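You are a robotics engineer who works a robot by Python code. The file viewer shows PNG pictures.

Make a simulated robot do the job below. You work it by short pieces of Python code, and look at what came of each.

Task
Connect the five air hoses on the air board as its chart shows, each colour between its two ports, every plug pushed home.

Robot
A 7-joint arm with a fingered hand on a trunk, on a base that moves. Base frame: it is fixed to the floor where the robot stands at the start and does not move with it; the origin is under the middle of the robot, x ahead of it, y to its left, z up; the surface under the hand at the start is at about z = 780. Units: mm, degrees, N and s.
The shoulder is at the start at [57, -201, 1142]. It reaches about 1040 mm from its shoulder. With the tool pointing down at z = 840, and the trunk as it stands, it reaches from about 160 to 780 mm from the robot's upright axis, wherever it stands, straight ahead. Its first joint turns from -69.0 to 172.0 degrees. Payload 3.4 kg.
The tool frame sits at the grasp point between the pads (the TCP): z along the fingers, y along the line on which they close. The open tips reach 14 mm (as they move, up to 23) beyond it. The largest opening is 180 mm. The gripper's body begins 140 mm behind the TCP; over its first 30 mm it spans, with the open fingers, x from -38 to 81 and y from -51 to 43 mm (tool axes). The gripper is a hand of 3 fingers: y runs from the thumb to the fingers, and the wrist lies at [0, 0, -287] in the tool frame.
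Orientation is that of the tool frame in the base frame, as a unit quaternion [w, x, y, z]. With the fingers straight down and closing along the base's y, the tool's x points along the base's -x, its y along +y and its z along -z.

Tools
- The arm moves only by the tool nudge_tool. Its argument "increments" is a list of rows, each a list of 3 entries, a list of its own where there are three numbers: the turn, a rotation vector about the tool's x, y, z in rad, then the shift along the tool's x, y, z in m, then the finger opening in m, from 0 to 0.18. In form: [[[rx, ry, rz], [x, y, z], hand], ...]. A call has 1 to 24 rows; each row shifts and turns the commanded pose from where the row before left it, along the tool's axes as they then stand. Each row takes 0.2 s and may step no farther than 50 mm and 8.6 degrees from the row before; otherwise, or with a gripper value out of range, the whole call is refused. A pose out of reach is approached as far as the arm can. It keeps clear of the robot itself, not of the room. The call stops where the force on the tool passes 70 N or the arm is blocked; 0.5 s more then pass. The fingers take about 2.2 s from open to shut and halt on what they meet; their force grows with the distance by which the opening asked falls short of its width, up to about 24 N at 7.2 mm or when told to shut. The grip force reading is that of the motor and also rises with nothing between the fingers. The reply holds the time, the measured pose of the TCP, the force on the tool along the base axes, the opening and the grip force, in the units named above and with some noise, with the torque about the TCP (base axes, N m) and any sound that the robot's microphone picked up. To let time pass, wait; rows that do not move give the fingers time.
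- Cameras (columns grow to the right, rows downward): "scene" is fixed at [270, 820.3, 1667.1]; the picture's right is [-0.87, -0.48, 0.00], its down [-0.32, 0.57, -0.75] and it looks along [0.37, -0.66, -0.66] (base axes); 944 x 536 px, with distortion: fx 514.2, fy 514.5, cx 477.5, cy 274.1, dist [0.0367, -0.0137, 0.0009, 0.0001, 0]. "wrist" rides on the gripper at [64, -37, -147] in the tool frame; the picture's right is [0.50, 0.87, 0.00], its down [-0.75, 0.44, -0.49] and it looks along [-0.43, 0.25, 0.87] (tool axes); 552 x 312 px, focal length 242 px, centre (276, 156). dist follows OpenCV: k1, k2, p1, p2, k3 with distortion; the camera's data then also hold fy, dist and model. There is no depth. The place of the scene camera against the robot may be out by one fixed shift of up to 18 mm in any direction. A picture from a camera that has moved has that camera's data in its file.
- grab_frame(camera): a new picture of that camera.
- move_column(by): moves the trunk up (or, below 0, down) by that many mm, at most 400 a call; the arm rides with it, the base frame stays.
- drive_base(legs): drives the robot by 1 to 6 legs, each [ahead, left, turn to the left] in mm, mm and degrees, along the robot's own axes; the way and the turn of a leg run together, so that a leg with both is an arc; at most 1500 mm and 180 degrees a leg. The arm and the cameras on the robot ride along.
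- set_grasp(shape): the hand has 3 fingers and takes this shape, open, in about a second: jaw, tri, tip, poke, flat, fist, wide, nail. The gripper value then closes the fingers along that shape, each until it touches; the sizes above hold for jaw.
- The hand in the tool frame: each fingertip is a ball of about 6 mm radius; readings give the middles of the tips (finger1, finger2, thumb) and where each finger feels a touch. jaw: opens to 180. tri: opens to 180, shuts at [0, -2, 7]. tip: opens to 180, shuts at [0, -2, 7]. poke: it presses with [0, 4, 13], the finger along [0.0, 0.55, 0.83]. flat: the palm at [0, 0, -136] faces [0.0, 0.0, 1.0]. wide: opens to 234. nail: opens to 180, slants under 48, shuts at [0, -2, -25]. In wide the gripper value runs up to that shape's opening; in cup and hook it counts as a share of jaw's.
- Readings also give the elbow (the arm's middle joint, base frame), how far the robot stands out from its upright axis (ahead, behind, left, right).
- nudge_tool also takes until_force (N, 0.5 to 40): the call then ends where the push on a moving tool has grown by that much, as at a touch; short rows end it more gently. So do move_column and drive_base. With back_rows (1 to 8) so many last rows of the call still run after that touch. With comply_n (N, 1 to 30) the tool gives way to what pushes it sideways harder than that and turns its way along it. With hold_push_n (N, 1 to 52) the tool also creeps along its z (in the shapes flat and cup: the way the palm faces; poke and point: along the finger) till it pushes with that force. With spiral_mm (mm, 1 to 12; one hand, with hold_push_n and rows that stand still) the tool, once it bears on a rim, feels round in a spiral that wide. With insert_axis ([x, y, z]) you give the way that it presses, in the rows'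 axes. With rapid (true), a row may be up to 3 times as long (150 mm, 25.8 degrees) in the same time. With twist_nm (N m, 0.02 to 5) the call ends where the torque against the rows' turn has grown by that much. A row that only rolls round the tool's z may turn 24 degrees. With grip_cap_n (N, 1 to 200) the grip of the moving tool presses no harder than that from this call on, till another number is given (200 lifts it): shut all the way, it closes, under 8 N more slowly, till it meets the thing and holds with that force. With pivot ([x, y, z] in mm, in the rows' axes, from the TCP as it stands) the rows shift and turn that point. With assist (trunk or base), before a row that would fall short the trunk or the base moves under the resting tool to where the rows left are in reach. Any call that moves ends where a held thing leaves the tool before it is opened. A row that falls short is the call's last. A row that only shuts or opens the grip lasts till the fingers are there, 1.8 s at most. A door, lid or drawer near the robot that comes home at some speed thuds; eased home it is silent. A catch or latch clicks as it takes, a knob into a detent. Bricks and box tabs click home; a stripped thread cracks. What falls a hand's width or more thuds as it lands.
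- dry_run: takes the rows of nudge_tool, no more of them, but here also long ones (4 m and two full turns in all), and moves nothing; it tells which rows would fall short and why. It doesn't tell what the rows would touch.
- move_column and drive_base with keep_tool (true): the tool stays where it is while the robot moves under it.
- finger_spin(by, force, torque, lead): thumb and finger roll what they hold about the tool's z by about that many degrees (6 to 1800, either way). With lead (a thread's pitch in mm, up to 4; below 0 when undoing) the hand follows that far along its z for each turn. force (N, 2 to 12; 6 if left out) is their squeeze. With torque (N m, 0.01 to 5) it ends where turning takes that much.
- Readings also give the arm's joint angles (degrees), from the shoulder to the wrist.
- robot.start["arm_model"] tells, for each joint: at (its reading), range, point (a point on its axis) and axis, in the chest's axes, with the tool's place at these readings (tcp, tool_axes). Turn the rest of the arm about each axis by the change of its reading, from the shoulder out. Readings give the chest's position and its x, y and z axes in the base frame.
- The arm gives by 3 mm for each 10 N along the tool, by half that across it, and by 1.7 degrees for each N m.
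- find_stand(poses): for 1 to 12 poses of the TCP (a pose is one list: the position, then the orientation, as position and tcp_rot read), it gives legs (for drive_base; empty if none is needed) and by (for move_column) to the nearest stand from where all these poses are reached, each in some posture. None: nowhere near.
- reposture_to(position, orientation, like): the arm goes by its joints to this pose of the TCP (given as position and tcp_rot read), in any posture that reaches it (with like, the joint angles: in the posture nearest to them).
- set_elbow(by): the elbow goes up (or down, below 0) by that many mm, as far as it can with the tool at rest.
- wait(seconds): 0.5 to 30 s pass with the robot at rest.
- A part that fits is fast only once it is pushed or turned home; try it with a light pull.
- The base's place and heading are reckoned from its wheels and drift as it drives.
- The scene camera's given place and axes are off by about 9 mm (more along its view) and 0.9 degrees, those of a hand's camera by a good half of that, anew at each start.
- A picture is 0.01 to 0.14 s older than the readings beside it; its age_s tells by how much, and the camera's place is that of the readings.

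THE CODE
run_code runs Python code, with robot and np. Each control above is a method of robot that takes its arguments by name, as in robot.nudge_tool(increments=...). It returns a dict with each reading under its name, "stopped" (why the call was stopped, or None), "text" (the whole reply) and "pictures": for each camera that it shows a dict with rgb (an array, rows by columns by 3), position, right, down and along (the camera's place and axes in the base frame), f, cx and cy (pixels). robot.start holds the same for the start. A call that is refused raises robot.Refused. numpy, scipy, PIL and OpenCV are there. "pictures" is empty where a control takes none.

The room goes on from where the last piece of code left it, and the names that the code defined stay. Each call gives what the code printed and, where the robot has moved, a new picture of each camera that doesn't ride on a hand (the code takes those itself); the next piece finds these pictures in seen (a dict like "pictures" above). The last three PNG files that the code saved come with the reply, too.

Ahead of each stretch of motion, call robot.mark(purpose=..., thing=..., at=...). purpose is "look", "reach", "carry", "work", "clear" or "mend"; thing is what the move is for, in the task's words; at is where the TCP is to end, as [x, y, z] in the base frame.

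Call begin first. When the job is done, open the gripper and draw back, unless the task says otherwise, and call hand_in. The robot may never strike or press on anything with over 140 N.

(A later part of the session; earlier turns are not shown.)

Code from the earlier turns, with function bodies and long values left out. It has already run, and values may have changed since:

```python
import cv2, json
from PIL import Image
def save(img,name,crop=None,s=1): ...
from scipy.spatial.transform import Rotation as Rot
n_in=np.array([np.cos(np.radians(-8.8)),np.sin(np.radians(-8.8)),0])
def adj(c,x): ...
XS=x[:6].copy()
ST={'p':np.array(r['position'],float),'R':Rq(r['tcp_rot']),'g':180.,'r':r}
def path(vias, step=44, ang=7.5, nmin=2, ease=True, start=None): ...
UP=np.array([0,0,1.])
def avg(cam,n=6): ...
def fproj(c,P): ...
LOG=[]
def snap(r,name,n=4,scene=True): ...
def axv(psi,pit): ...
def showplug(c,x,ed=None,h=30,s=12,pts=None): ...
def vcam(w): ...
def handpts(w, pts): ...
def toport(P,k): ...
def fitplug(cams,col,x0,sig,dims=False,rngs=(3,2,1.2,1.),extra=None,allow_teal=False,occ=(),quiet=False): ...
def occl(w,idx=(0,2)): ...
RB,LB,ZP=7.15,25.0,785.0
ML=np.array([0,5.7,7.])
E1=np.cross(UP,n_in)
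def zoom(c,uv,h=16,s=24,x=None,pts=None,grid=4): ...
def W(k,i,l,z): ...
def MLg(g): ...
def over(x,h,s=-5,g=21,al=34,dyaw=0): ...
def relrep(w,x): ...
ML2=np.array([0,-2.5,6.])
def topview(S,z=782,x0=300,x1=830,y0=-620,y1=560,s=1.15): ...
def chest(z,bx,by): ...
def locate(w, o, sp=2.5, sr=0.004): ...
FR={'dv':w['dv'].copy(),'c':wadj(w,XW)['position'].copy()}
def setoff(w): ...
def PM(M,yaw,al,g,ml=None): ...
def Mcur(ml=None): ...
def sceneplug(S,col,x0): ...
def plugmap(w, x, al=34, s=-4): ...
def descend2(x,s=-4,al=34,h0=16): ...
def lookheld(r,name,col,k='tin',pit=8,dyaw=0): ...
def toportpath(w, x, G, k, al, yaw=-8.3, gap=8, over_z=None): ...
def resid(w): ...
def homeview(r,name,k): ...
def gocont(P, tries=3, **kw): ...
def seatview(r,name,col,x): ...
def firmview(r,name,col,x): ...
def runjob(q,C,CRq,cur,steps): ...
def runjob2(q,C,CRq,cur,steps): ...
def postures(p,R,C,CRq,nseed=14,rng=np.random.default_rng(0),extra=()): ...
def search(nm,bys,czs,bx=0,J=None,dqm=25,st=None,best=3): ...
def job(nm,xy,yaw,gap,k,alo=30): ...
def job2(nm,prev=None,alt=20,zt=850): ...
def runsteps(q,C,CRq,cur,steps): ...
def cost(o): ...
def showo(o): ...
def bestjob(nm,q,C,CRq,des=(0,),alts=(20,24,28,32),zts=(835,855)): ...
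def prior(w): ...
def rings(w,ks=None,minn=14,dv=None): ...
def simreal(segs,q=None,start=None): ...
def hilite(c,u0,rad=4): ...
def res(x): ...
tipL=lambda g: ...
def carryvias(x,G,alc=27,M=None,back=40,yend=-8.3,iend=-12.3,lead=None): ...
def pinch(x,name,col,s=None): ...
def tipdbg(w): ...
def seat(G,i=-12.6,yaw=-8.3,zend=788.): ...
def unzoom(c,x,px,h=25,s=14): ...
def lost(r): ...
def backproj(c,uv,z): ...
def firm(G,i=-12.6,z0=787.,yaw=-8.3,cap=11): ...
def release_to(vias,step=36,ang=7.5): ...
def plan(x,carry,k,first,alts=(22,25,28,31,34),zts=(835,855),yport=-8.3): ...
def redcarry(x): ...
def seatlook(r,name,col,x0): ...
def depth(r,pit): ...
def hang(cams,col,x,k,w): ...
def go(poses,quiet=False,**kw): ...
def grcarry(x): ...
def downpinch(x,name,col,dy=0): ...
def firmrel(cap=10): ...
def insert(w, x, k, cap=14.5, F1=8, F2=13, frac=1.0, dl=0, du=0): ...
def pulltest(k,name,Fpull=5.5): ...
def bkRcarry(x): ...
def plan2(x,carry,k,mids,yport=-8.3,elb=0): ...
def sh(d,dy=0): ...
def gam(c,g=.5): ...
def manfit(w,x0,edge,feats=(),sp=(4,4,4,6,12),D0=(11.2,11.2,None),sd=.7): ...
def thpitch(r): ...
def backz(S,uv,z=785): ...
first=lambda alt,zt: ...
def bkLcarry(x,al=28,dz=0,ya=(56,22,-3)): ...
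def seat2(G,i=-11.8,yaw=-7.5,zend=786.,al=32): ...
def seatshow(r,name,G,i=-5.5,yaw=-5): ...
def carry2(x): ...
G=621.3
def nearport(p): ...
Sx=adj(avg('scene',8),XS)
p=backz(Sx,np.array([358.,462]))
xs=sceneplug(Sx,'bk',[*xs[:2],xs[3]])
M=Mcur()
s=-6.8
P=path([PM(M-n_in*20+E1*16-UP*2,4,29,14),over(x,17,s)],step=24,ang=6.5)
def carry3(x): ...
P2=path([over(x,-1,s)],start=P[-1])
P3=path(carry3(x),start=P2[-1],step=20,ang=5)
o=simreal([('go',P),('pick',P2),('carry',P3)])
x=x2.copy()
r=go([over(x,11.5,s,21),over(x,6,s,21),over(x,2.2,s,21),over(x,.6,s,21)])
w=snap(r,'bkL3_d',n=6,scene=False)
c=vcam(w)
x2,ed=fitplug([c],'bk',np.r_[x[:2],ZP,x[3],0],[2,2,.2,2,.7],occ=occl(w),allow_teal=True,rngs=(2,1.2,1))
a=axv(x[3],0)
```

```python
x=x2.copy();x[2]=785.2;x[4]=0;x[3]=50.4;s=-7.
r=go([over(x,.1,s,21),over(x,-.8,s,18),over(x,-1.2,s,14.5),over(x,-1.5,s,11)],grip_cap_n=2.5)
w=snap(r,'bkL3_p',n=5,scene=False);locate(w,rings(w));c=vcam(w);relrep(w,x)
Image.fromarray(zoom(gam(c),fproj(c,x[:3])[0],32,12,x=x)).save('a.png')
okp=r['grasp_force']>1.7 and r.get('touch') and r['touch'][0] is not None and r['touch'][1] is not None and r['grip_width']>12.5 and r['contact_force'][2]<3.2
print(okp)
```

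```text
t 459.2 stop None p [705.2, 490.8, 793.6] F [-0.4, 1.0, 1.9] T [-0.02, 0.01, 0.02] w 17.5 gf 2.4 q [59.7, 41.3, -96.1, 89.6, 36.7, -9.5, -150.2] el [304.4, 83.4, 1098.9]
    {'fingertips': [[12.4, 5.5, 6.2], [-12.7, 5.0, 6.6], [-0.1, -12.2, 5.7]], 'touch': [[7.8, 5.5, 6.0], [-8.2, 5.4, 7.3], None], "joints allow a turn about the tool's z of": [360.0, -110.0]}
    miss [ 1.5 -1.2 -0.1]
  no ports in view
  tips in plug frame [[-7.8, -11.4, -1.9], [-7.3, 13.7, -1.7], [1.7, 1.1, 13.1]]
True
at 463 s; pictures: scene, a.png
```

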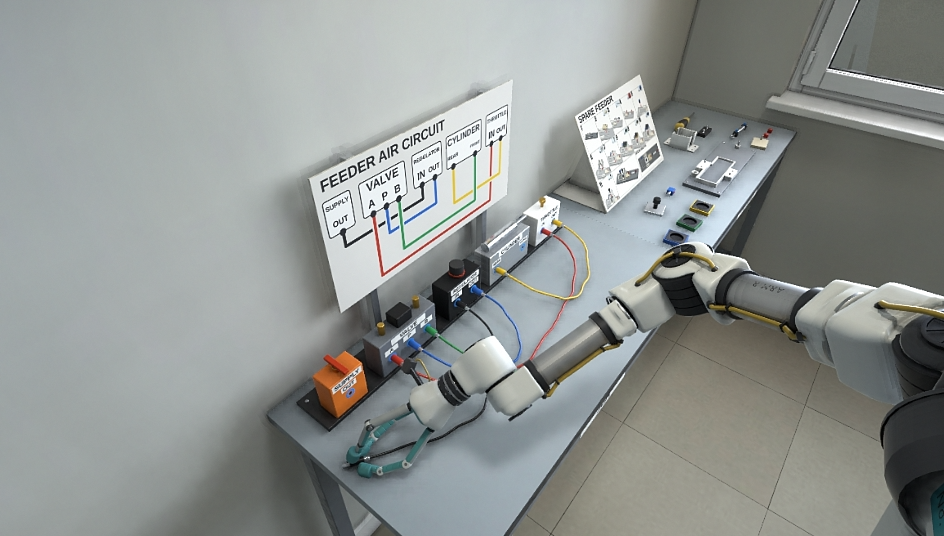

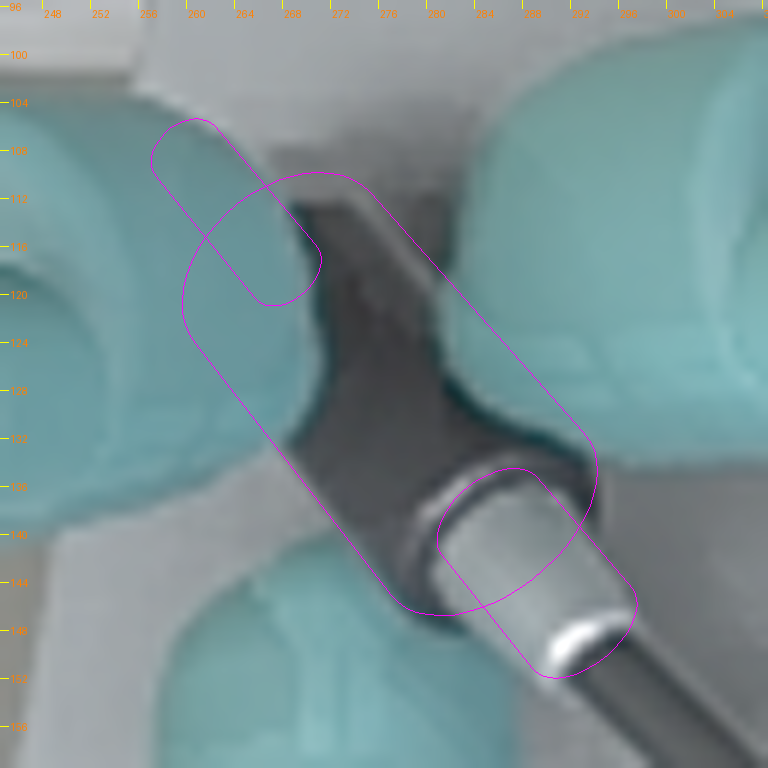

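```python
setoff(w);G=621.3
vias=carry3(x);vias[0]=PM(np.r_[Mcur()[:2]+[1,-1.5],794],x[3]-2,32,11)
robot.mark(purpose='carry',thing='left plug of the black hose to the supply OUT port',at=list(map(float,vias[-1][0])))
r=gocont(path(vias,step=19,ang=4.8))
w=snap(r,'bkL3_c',n=8,scene=False);locate(w,rings(w));setoff(w);c=vcam(w);Sx=adj(avg('scene',6),XS);print(tipdbg(w))
zz=w['R'][:,2];psi=np.degrees(np.arctan2(zz[1],zz[0])+FR['dv'][5]);x=np.r_[Mcur()+axv(psi,6)*6,psi,6,RB,LB];print(psi,toport(Mcur(),'tin'))
Image.fromarray(np.hstack([zoom(gam(c),fproj(c,x[:3])[0],32,12,x=x),zoom(gam(Sx),fproj(Sx,x[:3])[0],16,24,x=x)])).save('a.png');save(w['rgb'],'b.png',None,2)
```

```text
t 467.3 stop None p [769.1, 351.9, 811.2] F [0.0, 0.7, 0.1] T [0.0, -0.01, -0.03] w 16.9 gf 2.4 q [25.8, 20.3, -44.7, 85.2, -19.4, -53.4, -116.4] el [210.4, 199.1, 942.9]
    {'fingertips': [[12.4, 5.5, 6.2], [-12.7, 5.0, 6.6], [-0.1, -12.2, 5.7]], 'touch': [[6.8, 5.3, 6.1], [-6.2, 4.4, 6.5], None], "joints allow a turn about the tool's z of": [350.0, -130.0]}
    miss [ 1.5 -2.  -1.7]
  view [ -0.12 -11.4   -0.53] [ 0.05  0.08 -1.23] {'sup': 92, 'A': 97} res 0.0
[array([-15.1, 608.4, -25.8]), array([-15. , 633.5, -25.5]), array([ -6.7, 621. , -10.4])]
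-7.20364547251253 [-14.78 620.82 -26.38]
at 477 s; pictures: scene, a.png, b.png
```

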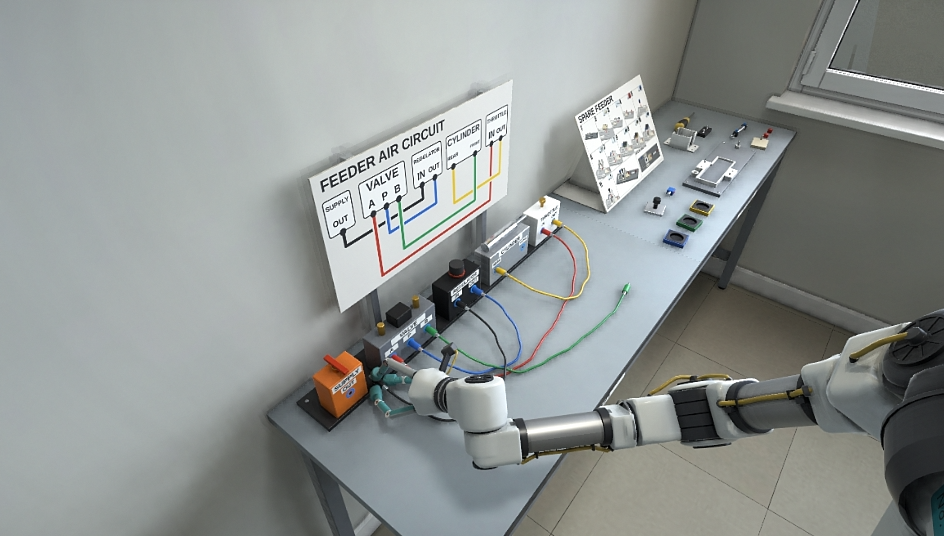

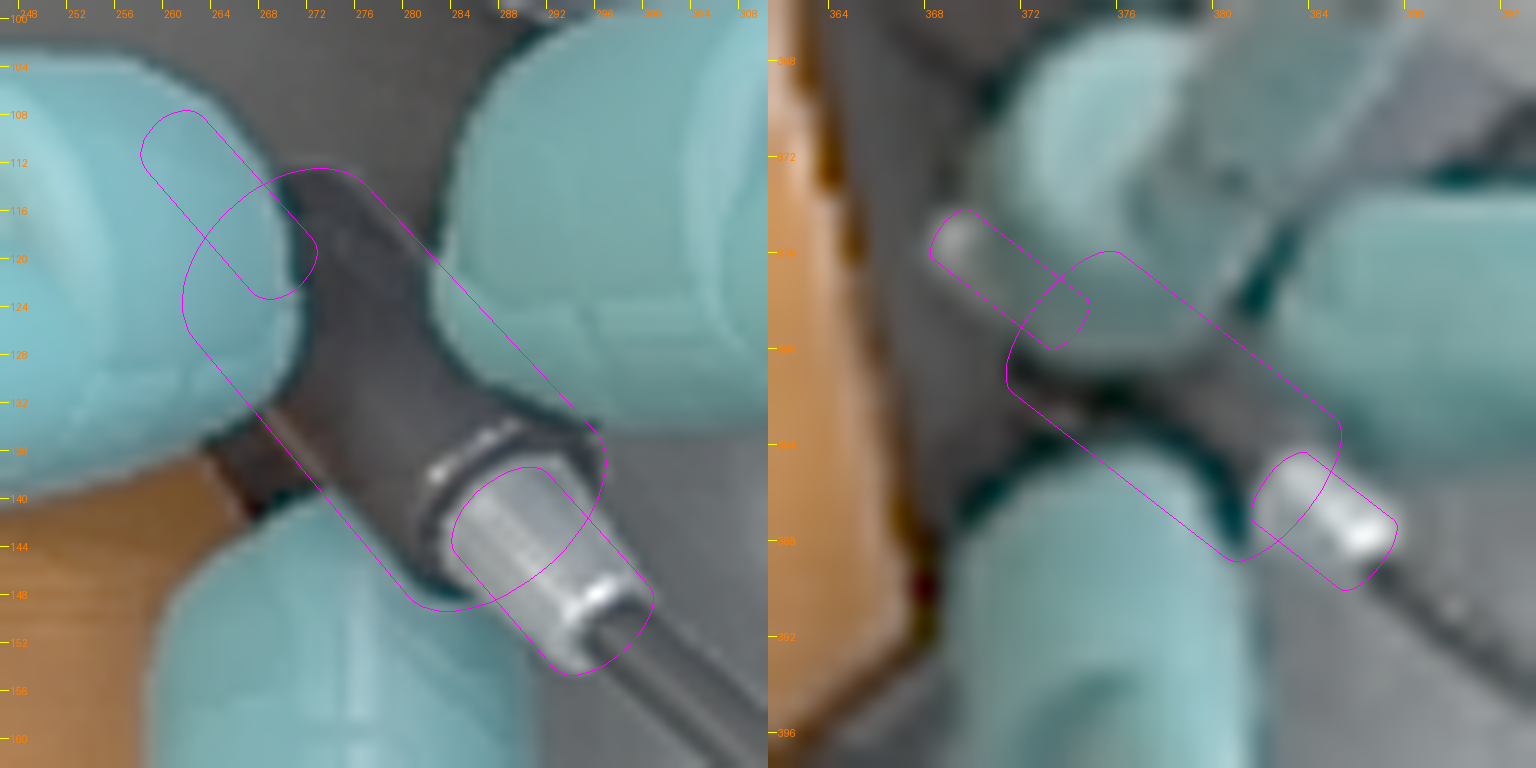

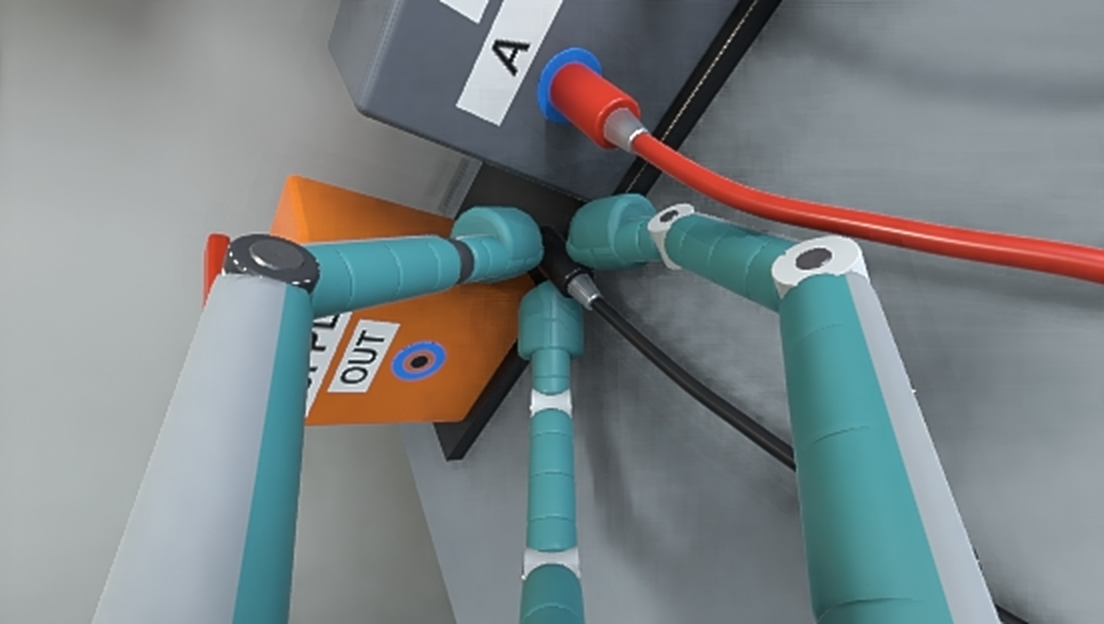

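```python
def seatshow(r,name,G,i=-5.5,yaw=-5,n=3):
    w=snap(r,name,n=n,scene=False);locate(w,rings(w));c=vcam(w);print(tipdbg(w))
    x=np.r_[W('tin',i,G,795.3),yaw,0,RB,LB]
    if r['touch'][2] is not None: print(thpitch(r),depth(r,thpitch(r)),depth(r,0))
    Image.fromarray(zoom(gam(c),fproj(c,x[:3])[0],32,12,x=x)).save('a.png');return w,x
G=621.
r=seat2(G,i=-11.8,yaw=-7.8,zend=785.8,al=32);w,x=seatshow(r,'bkL3_s',G,-5,-7.5)
```

```text
t 479.2 stop None p [770.1, 352.6, 800.3] F [-0.6, 0.5, 4.4] T [-0.01, -0.04, 0.0] w 17.6 gf 2.6 q [26.2, 19.7, -44.9, 83.2, -19.2, -52.8, -116.0] el [212.2, 202.1, 937.9]
    {'fingertips': [[10.9, 3.9, 5.9], [-11.8, 4.0, 7.0], [0.1, -12.6, 5.4]], 'touch': [[6.4, 4.0, 6.1], [-7.5, 4.3, 6.7], [-0.8, -9.4, 9.3]], "joints allow a turn about the tool's z of": [350.0, -130.0]}
    miss [-0.3 -1.2  3.2]
  view [ -1.14 -10.72  -0.6 ] [-0.01  0.11 -1.16] {'sup': 98, 'A': 106} res 0.0
[array([-13.8, 610.2, -36. ]), array([-13.2, 632.9, -36.7]), array([ -5.6, 621.1, -21.7])]
18.6 [np.float64(-0.4), np.float64(0.5)] [np.float64(3.0), np.float64(3.7)]
at 479 s; pictures: scene, a.png
```

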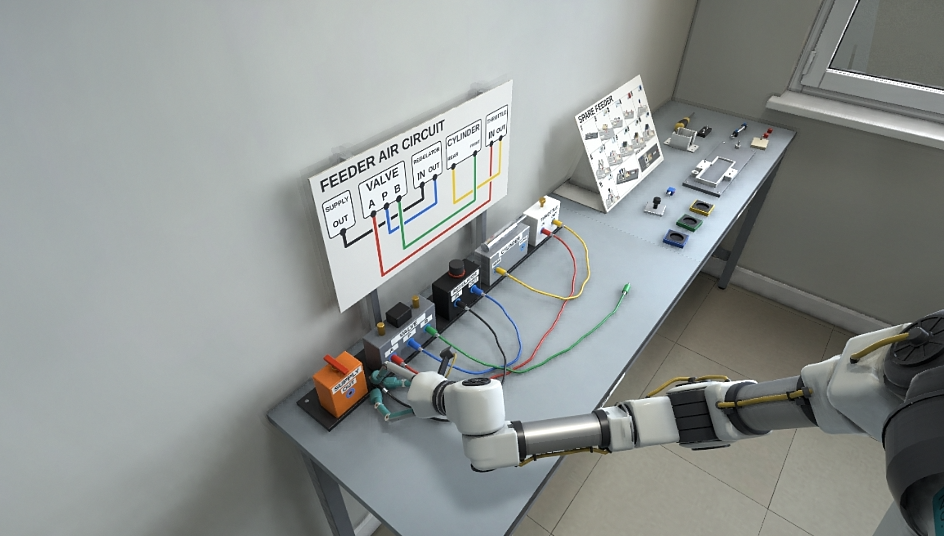

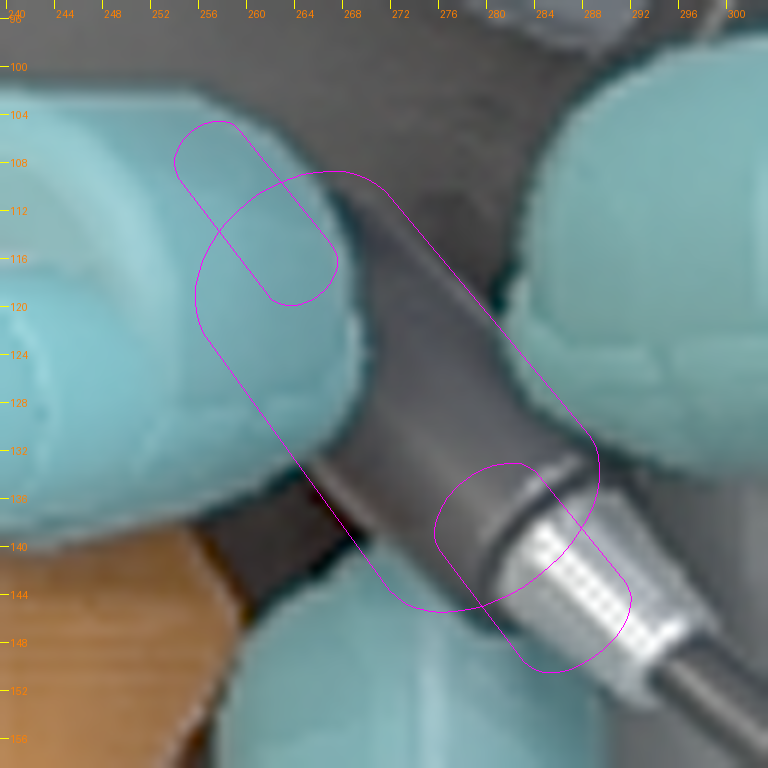

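```python
p0,R0=ST['p'].copy(),ST['R'].copy()
r=gocont([(p0+n_in*1.5+UP*2,R0,11),(p0+n_in*3.6+UP*1.8,R0,11),(p0+n_in*3.8+UP*.3,R0,11),(p0+n_in*3.5-UP*1.2,R0,11)])
w,x=seatshow(r,'bkL3_s2',G,-5.,-7.5)
```

```text
t 480.5 stop None p [771.9, 352.2, 799.2] F [-0.8, 0.5, 3.9] T [-0.03, -0.05, 0.01] w 17.3 gf 2.6 q [26.4, 19.6, -45.0, 82.6, -19.1, -52.5, -115.9] el [213.4, 206.2, 938.9]
    {'fingertips': [[12.3, 5.3, 6.6], [-11.2, 4.9, 7.2], [0.4, -13.8, 6.3]], 'touch': [[6.1, 2.2, 6.3], [-6.3, 4.0, 6.4], [0.0, -9.7, 8.7]], "joints allow a turn about the tool's z of": [350.0, -130.0]}
    miss [-1.9 -1.1  3.3]
  view [-1.5  -9.69  0.69] [ 0.02  0.09 -1.13] {'sup': 99, 'A': 107} res 0.0
[array([-11.4, 608.8, -38.4]), array([-11. , 632.3, -38.4]), array([ -1.8, 620.8, -22. ])]
-1.7 [np.float64(5.4), np.float64(5.3)] [np.float64(5.1), np.float64(5.1)]
at 481 s; pictures: scene, a.png
```

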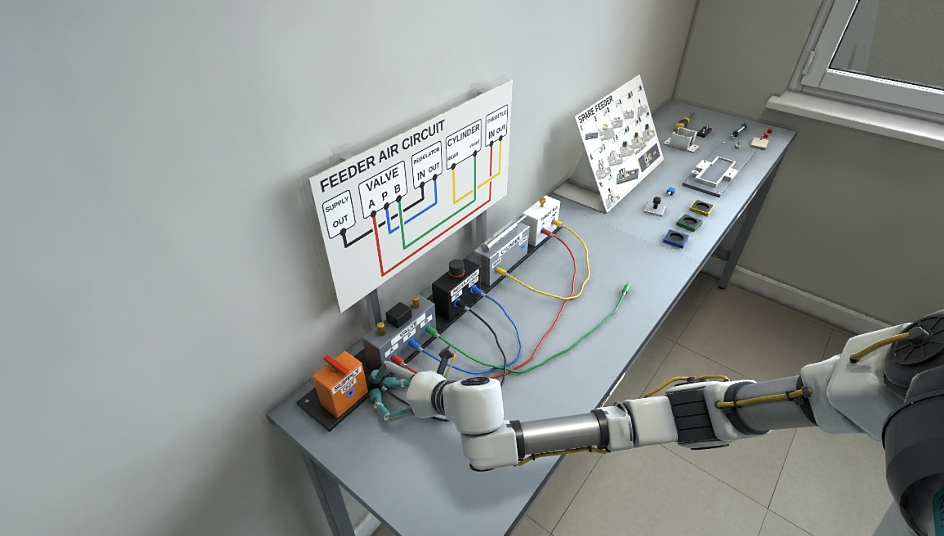

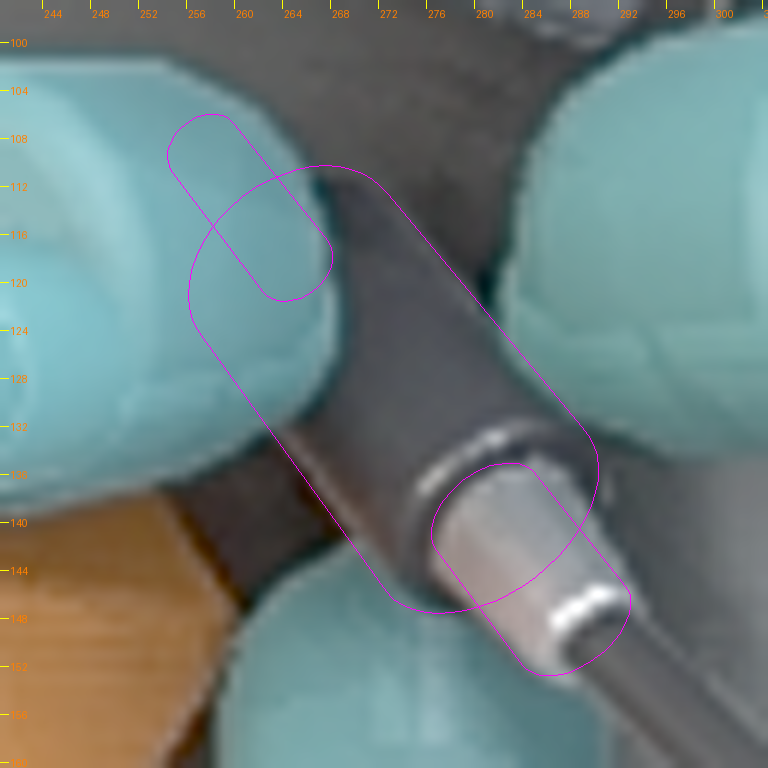

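```python
def firmsoft(cap=5.5):
    p0,R0=ST['p'].copy(),ST['R'].copy();M=p0+R0@ML
    def ps(up,back,da,g):
        R=Rot.from_rotvec(R0[:,0]*np.radians(da)).as_matrix()@R0;return (M+UP*up-n_in*back-R@ML,R,g)
    sg=1 if (ps(0,0,1,0)[1][2,2]>R0[2,2]) else -1
    return gocont([ps(.3,.3,0,6),ps(.8,.4,0,0),ps(1.6,.5,0,0),ps(2.8,.5,sg*.5,0),ps(5,.6,sg*2,0),ps(9,1,sg*4.5,0)],grip_cap_n=cap)
r=firmsoft(5.5)
w=snap(r,'bkL3_f',n=3,scene=False);locate(w,rings(w));setoff(w);c=vcam(w);Sx=adj(avg('scene',2),XS);print(tipdbg(w))
zz=w['R'][:,2];psi=np.degrees(np.arctan2(zz[1],zz[0])+FR['dv'][5]);al0=np.degrees(np.arcsin(-zz[2]));print(psi,al0)
x=np.r_[handpts(w,ML2)[0]+axv(psi,-2)*2.5-UP*2.6,psi,0,RB,LB]
Image.fromarray(np.hstack([zoom(gam(c),fproj(c,x[:3])[0],32,12,x=x),zoom(gam(Sx),fproj(Sx,x[:3])[0],16,24,x=x)])).save('a.png')
```

```text
t 482.4 stop None p [771.6, 352.8, 804.5] F [0.6, 0.9, -0.1] T [0.01, -0.01, 0.01] w 14.2 gf 5.4 q [24.7, 19.4, -44.5, 81.8, -26.2, -49.3, -111.4] el [202.8, 205.2, 932.1]
    {'fingertips': [[11.2, 1.6, 5.9], [-10.5, 1.1, 5.6], [0.5, -6.9, 4.3]], 'touch': [[6.0, 3.1, 6.7], [-6.0, 2.1, 6.6], [-0.6, -2.6, 6.8]], "joints allow a turn about the tool's z of": [350.0, -130.0]}
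    miss [-0.6 -0.7 -0.2]
  view [ -1.28 -10.88   0.11] [ 0.02  0.09 -1.18] {'sup': 97, 'A': 104} res 0.0
[array([-10.5, 610.4, -29.7]), array([-10.8, 632.1, -29.1]), array([ -8.1, 621.1, -21.4])]
-7.757395477406759 27.581126525103034
at 482 s; pictures: scene, a.png
```

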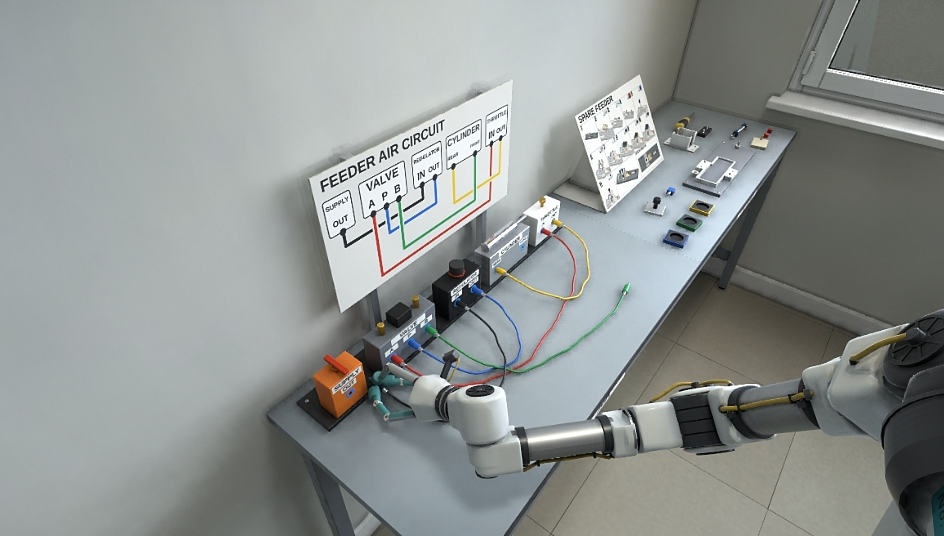

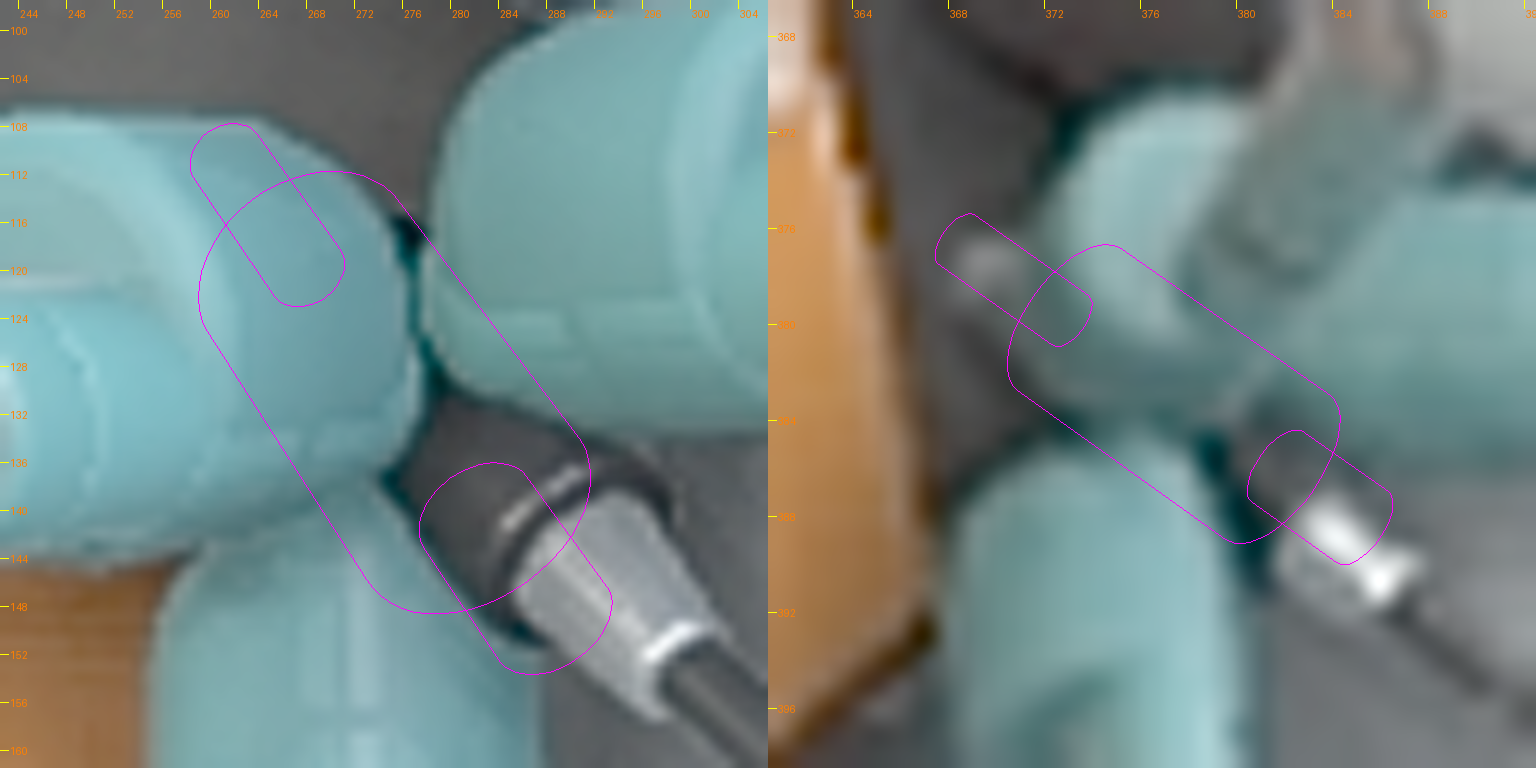

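```python
edge=[(276,139.5),(280,145.3),(284,150),(287,151.3),(298.3,139.5),(297,136.3),(294,133.7)]
x=manfit(w,np.r_[W('tin',-7.5,G,796),-7.5,8],edge,feats=[(None,-22.5,np.array([299,153.7]),.7),(Sx,-22.5,np.array([386.6,391.2]),.8),(Sx,23,np.array([369.6,377.4]),.8)],D0=(11.2,11.2,10),sd=1.2)
print(toport(x[:3],'tin'))
Image.fromarray(np.hstack([zoom(gam(c),fproj(c,x[:3])[0],32,12,x=x),zoom(gam(Sx),fproj(Sx,x[:3])[0],16,24,x=x)])).save('a.png')
for L in LOG[-400:]:
    q=L[3]
    if 200<q['clock']<315: print(q['clock'],'g',round(L[0][2],1),'w',q['grip_width'],'gf',q['grasp_force'],'F',q['contact_force'],'z',q['position'][2],q['fingertips'],q.get('heard'))
```

```text
man [778.9  339.28 795.13  -9.36  10.69] sd [0.92 0.5  0.91 1.95 2.8 ] res [ 2.9  1.8  1.4 -1.1  0.5  0.8  1.8  0.1  0.4  1.  -0.2 -0.4 -0.4  0.3  1.4  0.1 -0.2  0.1 -0.2 -0.3  0.2]
  tips in plug frame [[-1.5, -10.8, 3.5], [-2.1, 10.9, 4.2], [2.2, -0.0, 11.2]]
[ -8.15 621.15 -32.86]
200.2 g 0 w 14.4 gf 14.2 F [-2.0, -0.5, 0.4] z 827.1 [[3.9, 5.7, 4.3], [-4.3, 6.7, 4.9], [0.3, -16.2, 6.8]] None
202.6 g 0 w 14.9 gf 13.5 F [-3.9, 0.1, 0.5] z 829.1 [[3.9, 5.7, 4.3], [-4.3, 6.7, 4.9], [-0.5, -15.1, 7.1]] None
204.3 g 0 w 14.7 gf 13.7 F [-15.4, 2.5, 2.6] z 828.1 [[3.9, 5.7, 4.3], [-4.3, 6.7, 4.9], [0.6, -15.3, 6.3]] snap
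206.1 g 0 w 13.9 gf 14.0 F [3.6, 0.7, -0.3] z 826.8 [[3.5, 4.9, 5.9], [-4.3, 6.7, 4.9], [-0.1, -15.3, 7.4]] None
207.3 g 0 w 14.0 gf 14.3 F [3.3, 0.1, -1.3] z 826.9 [[3.5, 4.9, 5.9], [-4.1, 4.3, 5.1], [0.6, -15.8, 6.5]] None
210.3 g 21.0 w 21.3 gf 0.0 F [0.5, -0.5, -0.2] z 870.7 [[15.5, 9.1, 7.3], [-14.7, 9.4, 7.2], [0.5, -16.4, 8.0]] None
214.0 g 21.0 w 21.3 gf 0.1 F [-0.3, 0.0, -0.1] z 816.4 [[15.5, 9.1, 7.3], [-14.7, 9.4, 7.2], [0.5, -16.4, 8.0]] None
215.7 g 21 w 21.3 gf 0.1 F [-0.3, 0.5, 0.3] z 800.7 [[15.5, 9.1, 7.3], [-14.7, 9.4, 7.2], [0.5, -16.4, 8.0]] None
216.7 g 11 w 18.1 gf 2.8 F [-0.1, 0.8, 1.7] z 795.2 [[11.6, 5.0, 6.3], [-11.8, 4.9, 6.2], [-0.1, -11.5, 5.7]] None
222.8 g 11.0 w 18.0 gf 2.2 F [-0.6, 1.0, -0.7] z 811.9 [[12.6, 6.1, 5.7], [-11.8, 4.9, 6.2], [-0.1, -11.5, 5.7]] None
226.6 g 14.5 w 18.8 gf 2.7 F [-0.6, 0.1, 4.5] z 798.3 [[11.2, 5.5, 6.0], [-10.8, 5.9, 6.3], [0.6, -15.3, 5.8]] None
228.1 g 0 w 15.5 gf 9.4 F [-0.2, 0.0, -0.2] z 804.3 [[10.2, 3.9, 6.5], [-10.1, 3.8, 5.4], [0.2, -10.5, 5.5]] None
229.9 g 0.0 w 15.4 gf 10.0 F [0.0, -0.2, -0.5] z 833.3 [[10.2, 3.9, 6.5], [-10.1, 3.8, 5.4], [0.2, -10.3, 5.8]] None
231.8 g 0 w 16.4 gf 13.7 F [-1.0, 0.2, 0.1] z 833.2 [[10.1, 5.3, 6.3], [-10.0, 4.0, 6.4], [-0.3, -8.7, 4.6]] None
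234.3 g 0 w 17.1 gf 13.7 F [-13.4, 2.0, 5.1] z 833.5 [[9.3, 6.0, 5.1], [-10.0, 4.0, 6.4], [-0.9, -8.4, 4.6]] None
236.0 g 0 w 17.7 gf 13.8 F [-16.4, 3.9, 5.7] z 835.0 [[9.1, 7.3, 5.8], [-10.1, 5.4, 6.4], [-0.1, -6.5, 3.5]] snap
238.3 g 0 w 16.4 gf 13.9 F [7.3, -0.5, 2.0] z 833.5 [[9.5, 4.7, 6.5], [-10.8, 4.5, 5.7], [-1.0, -8.4, 3.4]] None
241.6 g 21.0 w 22.4 gf 0.0 F [0.8, 0.3, 0.3] z 874.8 [[15.0, 8.8, 6.5], [-14.7, 9.6, 7.0], [0.3, -17.2, 7.2]] None
247.4 g 21.0 w 22.4 gf 0.1 F [0.4, -0.6, -0.2] z 819.6 [[15.0, 8.8, 6.5], [-14.7, 9.6, 7.0], [0.3, -17.2, 7.2]] None
249.0 g 21 w 22.4 gf 0.0 F [-0.4, 0.1, 0.0] z 798.9 [[15.0, 8.8, 6.5], [-14.7, 9.6, 7.0], [0.3, -17.2, 7.2]] None
249.8 g 11 w 19.1 gf 2.4 F [0.0, -0.6, 2.1] z 794.5 [[10.9, 5.0, 6.0], [-13.1, 5.6, 6.5], [-0.1, -12.6, 6.1]] None
255.3 g 11.0 w 19.0 gf 2.2 F [-0.3, -0.7, -0.9] z 812.6 [[12.0, 4.8, 7.5], [-12.6, 6.6, 6.7], [-0.1, -12.6, 6.1]] None
259.1 g 14.5 w 19.0 gf 2.5 F [-2.9, -0.8, 6.0] z 798.9 [[11.1, 2.5, 5.6], [-12.3, 6.2, 6.5], [0.3, -16.5, 6.6]] None
260.1 g 14.5 w 18.6 gf 2.2 F [0.8, 0.6, 4.3] z 796.6 [[10.0, 5.8, 5.6], [-10.9, 6.3, 6.3], [0.7, -17.3, 7.0]] None
261.8 g 0 w 9.9 gf 0.1 F [0.0, -0.5, 0.2] z 801.1 [[6.7, 1.7, 6.3], [-7.1, 4.1, 5.9], [0.9, -9.6, 6.1]] None
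263.7 g 0.0 w 0.2 gf 8.9 F [-0.1, 0.4, -1.0] z 804.3 [[3.8, 1.7, 6.7], [-5.1, 2.0, 7.0], [0.1, -5.1, 5.9]] None
266.2 g 34 w 34.6 gf 0.1 F [-0.2, 0.6, 1.8] z 799.6 [[20.0, 11.4, 7.7], [-19.6, 11.1, 6.7], [0.4, -23.1, 7.7]] None
268.6 g 50.0 w 50.8 gf 0.1 F [-0.8, 0.7, -0.1] z 804.9 [[27.3, 14.8, 7.2], [-28.9, 17.5, 6.6], [-0.2, -31.7, 7.3]] None
271.8 g 21.0 w 21.0 gf 0.1 F [0.4, 0.3, 0.2] z 822.6 [[15.1, 8.8, 7.1], [-15.3, 9.5, 7.0], [-0.2, -17.4, 6.6]] None
273.3 g 21 w 21.0 gf 0.2 F [-0.4, -0.5, 1.5] z 798.0 [[15.1, 8.8, 7.1], [-15.2, 8.6, 6.0], [-0.2, -17.4, 6.6]] None
274.2 g 11 w 16.4 gf 2.7 F [0.5, 0.4, 1.5] z 793.9 [[12.0, 5.3, 6.1], [-12.4, 5.3, 6.7], [-0.5, -12.2, 5.8]] None
279.1 g 11.0 w 16.5 gf 2.8 F [-0.3, -0.3, -0.3] z 811.4 [[12.0, 5.3, 6.1], [-11.8, 5.8, 6.9], [-0.5, -12.2, 5.8]] None
280.6 g 11 w 17.4 gf 2.9 F [-1.4, 0.4, 2.7] z 801.0 [[12.0, 5.3, 6.1], [-12.1, 4.3, 5.7], [-0.1, -13.4, 6.2]] None
281.5 g 11 w 17.5 gf 2.5 F [0.3, -0.1, 3.5] z 799.4 [[11.4, 5.4, 7.8], [-12.1, 4.3, 5.7], [-0.6, -13.6, 7.1]] None
283.3 g 0 w 18.7 gf 14.1 F [-0.8, -0.7, -0.1] z 803.4 [[10.1, 3.0, 5.1], [-9.9, 4.7, 6.3], [0.3, -11.8, 4.3]] None
285.6 g 0.0 w 18.6 gf 13.8 F [-0.5, -0.2, -0.4] z 829.0 [[9.0, 3.1, 4.2], [-11.2, 4.0, 6.4], [0.3, -11.8, 4.3]] None
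287.0 g 0 w 1.4 gf 0.0 F [0.3, 0.7, 0.0] z 834.3 [[6.3, 2.8, 7.4], [-5.6, 3.2, 7.0], [0.4, -8.7, 7.4]] None
290.0 g 0 w 0.0 gf 17.2 F [-11.3, 1.3, 2.1] z 833.8 [[4.7, 4.3, 6.9], [-4.1, 4.0, 6.7], [-0.1, -2.8, 4.8]] None
292.6 g 21.0 w 22.3 gf 0.0 F [-0.2, 0.4, 0.3] z 824.1 [[14.7, 7.8, 7.2], [-14.7, 9.6, 7.5], [-0.4, -16.9, 6.6]] None
294.0 g 21 w 22.0 gf 0.0 F [0.0, -1.1, 1.7] z 797.0 [[14.7, 7.8, 7.2], [-14.3, 7.9, 7.1], [-0.4, -16.9, 6.6]] None
294.9 g 11 w 18.6 gf 3.2 F [0.9, -0.8, 2.1] z 795.6 [[11.6, 5.1, 6.4], [-11.5, 5.6, 5.9], [0.1, -13.4, 6.2]] None
300.0 g 11.0 w 18.6 gf 3.0 F [-0.4, 0.4, -0.2] z 811.8 [[11.9, 6.7, 7.5], [-11.9, 6.0, 5.7], [0.1, -13.4, 6.2]] None
307.5 g 11 w 18.7 gf 2.4 F [-0.1, 0.5, 2.6] z 799.8 [[11.9, 6.7, 7.5], [-11.0, 5.1, 5.6], [0.4, -15.4, 6.4]] None
309.1 g 0 w 18.0 gf 10.4 F [0.2, 0.8, -0.1] z 803.0 [[9.7, 5.7, 6.2], [-10.3, 4.1, 6.1], [0.0, -10.3, 4.7]] None
311.1 g 0.0 w 17.5 gf 11.0 F [0.6, 0.5, -0.5] z 834.0 [[9.7, 5.7, 6.2], [-10.2, 5.0, 6.5], [0.0, -10.3, 4.7]] None
312.9 g 0 w 16.6 gf 11.0 F [-4.3, 0.7, 0.9] z 833.8 [[10.3, 7.1, 6.1], [-9.8, 6.1, 5.7], [-0.2, -9.3, 5.3]] None
at 482 s; pictures: a.png
```

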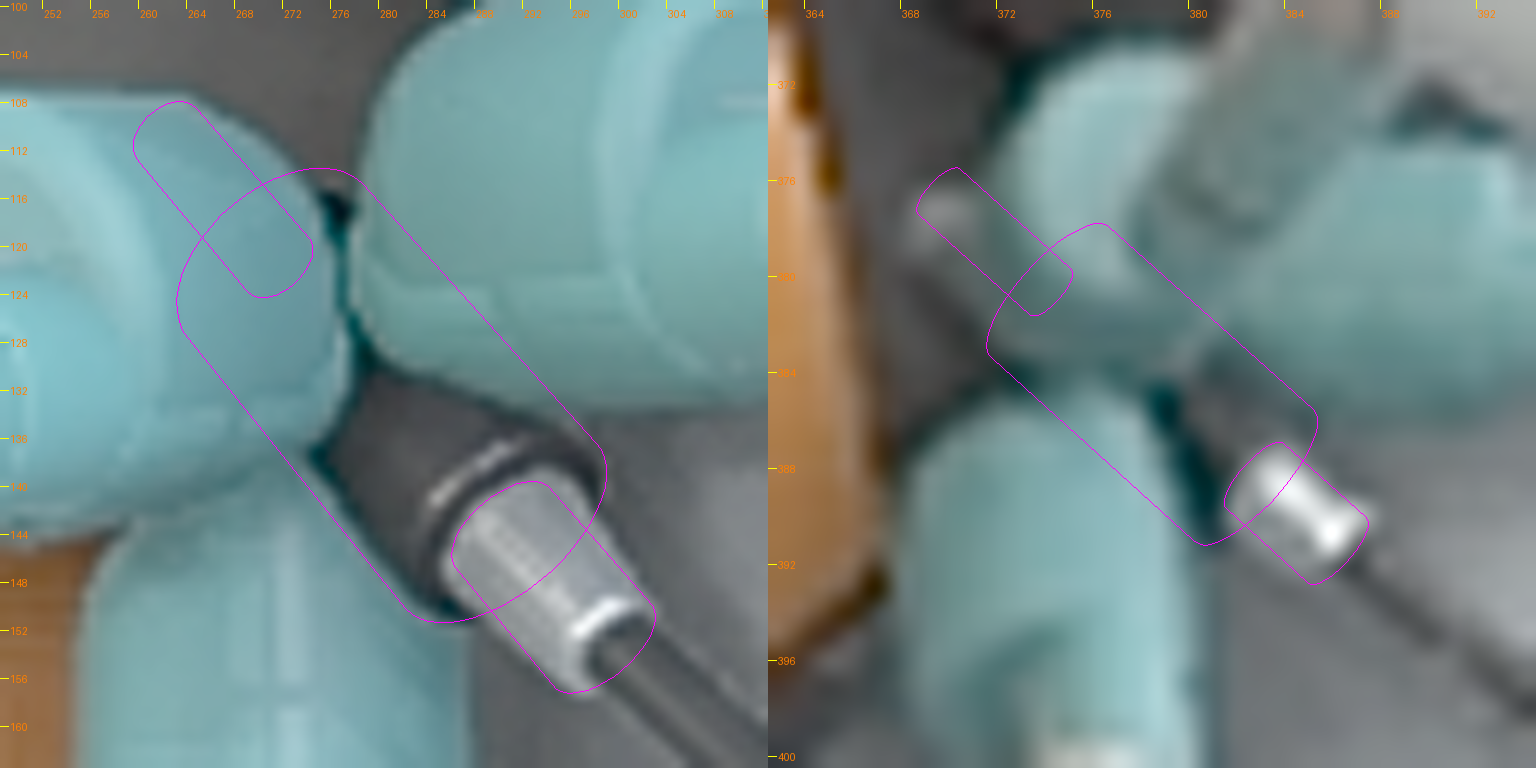

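```python
print(toport(Mcur(),'tin'))
robot.mark(purpose='mend',thing='seat the left black plug in the fingers again',at=list(map(float,PM(W('tin',-11,G,787),-7.8,32,11)[0])))
m=toport(Mcur(),'tin');i0=m[0];z0=828+m[2]
P=[PM(W('tin',i0+1.8,G,z0+.8),-7.8,28,0),PM(W('tin',i0+3.6,G,z0+1.),-7.8,29,0),PM(W('tin',i0+3.8,G,z0+.5),-7.8,30.3,11),PM(W('tin',i0+3.2,G,z0-1.5),-7.8,31.5,11),PM(W('tin',i0+2,G,z0-3.8),-7.8,32,11),PM(W('tin',i0+1,G,z0-6),-7.8,32,11)]
r=gocont(P,grip_cap_n=2.5)
w,x=seatshow(r,'bkL3_s3',G,-5.,-7.5)
```

```text
[-11.53 621.6  -33.82]
t 484.2 stop None p [772.8, 352.1, 801.7] F [0.8, 0.2, 3.2] T [0.01, -0.04, 0.0] w 11.6 gf 0.1 q [26.7, 19.8, -45.2, 82.7, -19.0, -52.7, -115.9] el [217.5, 201.4, 940.5]
    {'fingertips': [[10.9, 6.6, 7.5], [-11.0, 6.7, 8.2], [-0.2, -13.0, 7.7]], 'touch': [[7.6, 5.0, 8.8], [-8.3, 4.6, 9.3], [0.3, -11.0, 11.2]], "joints allow a turn about the tool's z of": [350.0, -130.0]}
    miss [-0.9 -0.6  2.8]
  view [ -0.52 -11.3   -1.29] [-0.    0.11 -1.2 ] {'sup': 98, 'A': 106} res 0.0
[array([-10.3, 609.1, -38.4]), array([-10.1, 631. , -38.9]), array([  0. , 620.3, -21.8])]
28.5 [np.float64(-1.8), np.float64(-1.1)] [np.float64(5.2), np.float64(5.7)]
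at 484 s; pictures: scene, a.png
```

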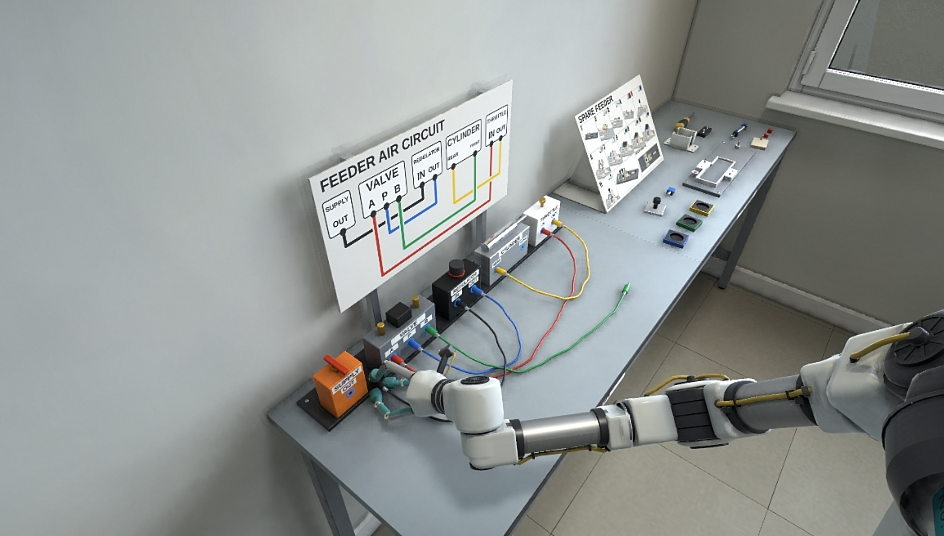

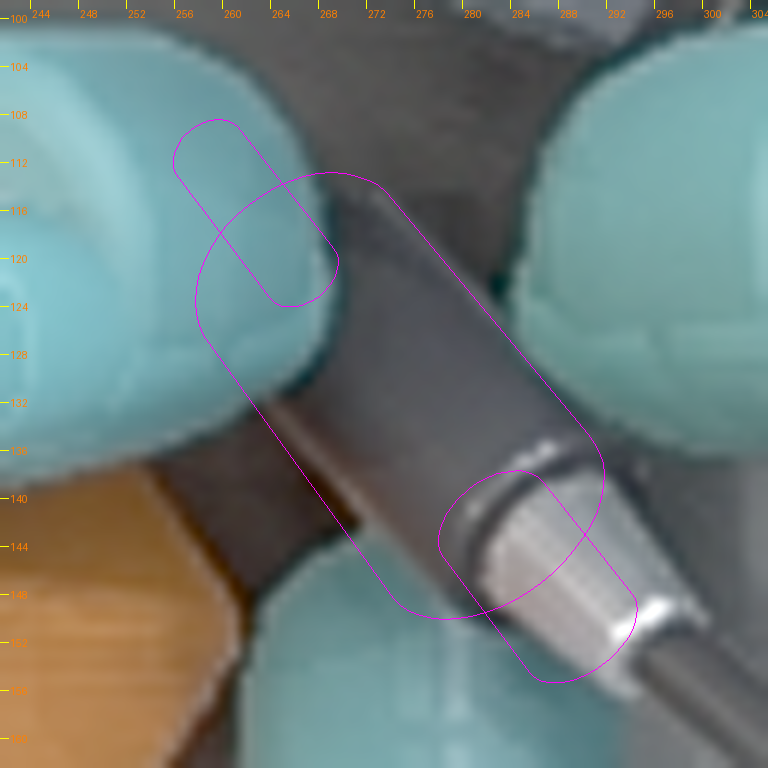

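```python
w=snap(r,'bkL3_s3',n=6,scene=False);locate(w,rings(w));c=vcam(w);Sx=adj(avg('scene',5),XS);print(tipdbg(w))
edge=[(262.8,131.9),(267.6,137.7),(271.8,142.6),(279,149.3),(282,150.8),(273.3,114.3),(278.2,119.6),(283.2,125.3)]
x=manfit(w,np.r_[W('tin',-7.,G,795.3),-7.5,4],edge,feats=[(None,-22.5,np.array([296.3,152.8]),.7)],D0=(11.7,11.7,11.3),sd=1.)
print(toport(x[:3],'tin'))
Image.fromarray(np.hstack([zoom(gam(c),fproj(c,x[:3])[0],32,12,x=x),zoom(gam(Sx),fproj(Sx,x[:3])[0],16,24,x=x)])).save('a.png')
```

```text
view [ -0.51 -11.3   -1.3 ] [-0.    0.11 -1.2 ] {'sup': 98, 'A': 106} res 0.0
[array([-10.3, 609.1, -38.4]), array([-10.1, 631. , -38.9]), array([  0. , 620.3, -21.9])]
man [780.43 338.47 794.48  -7.42   9.48] sd [0.96 0.35 0.8  1.92 3.76] res [-0.3 -1.  -1.3  0.4  0.1 -1.2 -0.5  0.4  0.5 -0.2 -0.9 -0.4  0.1  0.1 -0.1 -0.2  0.   0.5]
  tips in plug frame [[-4.7, -11.4, -4.1], [-4.2, 10.5, -4.7], [8.4, -0.3, 10.4]]
[ -6.52 620.58 -33.51]
at 484 s; pictures: a.png
```

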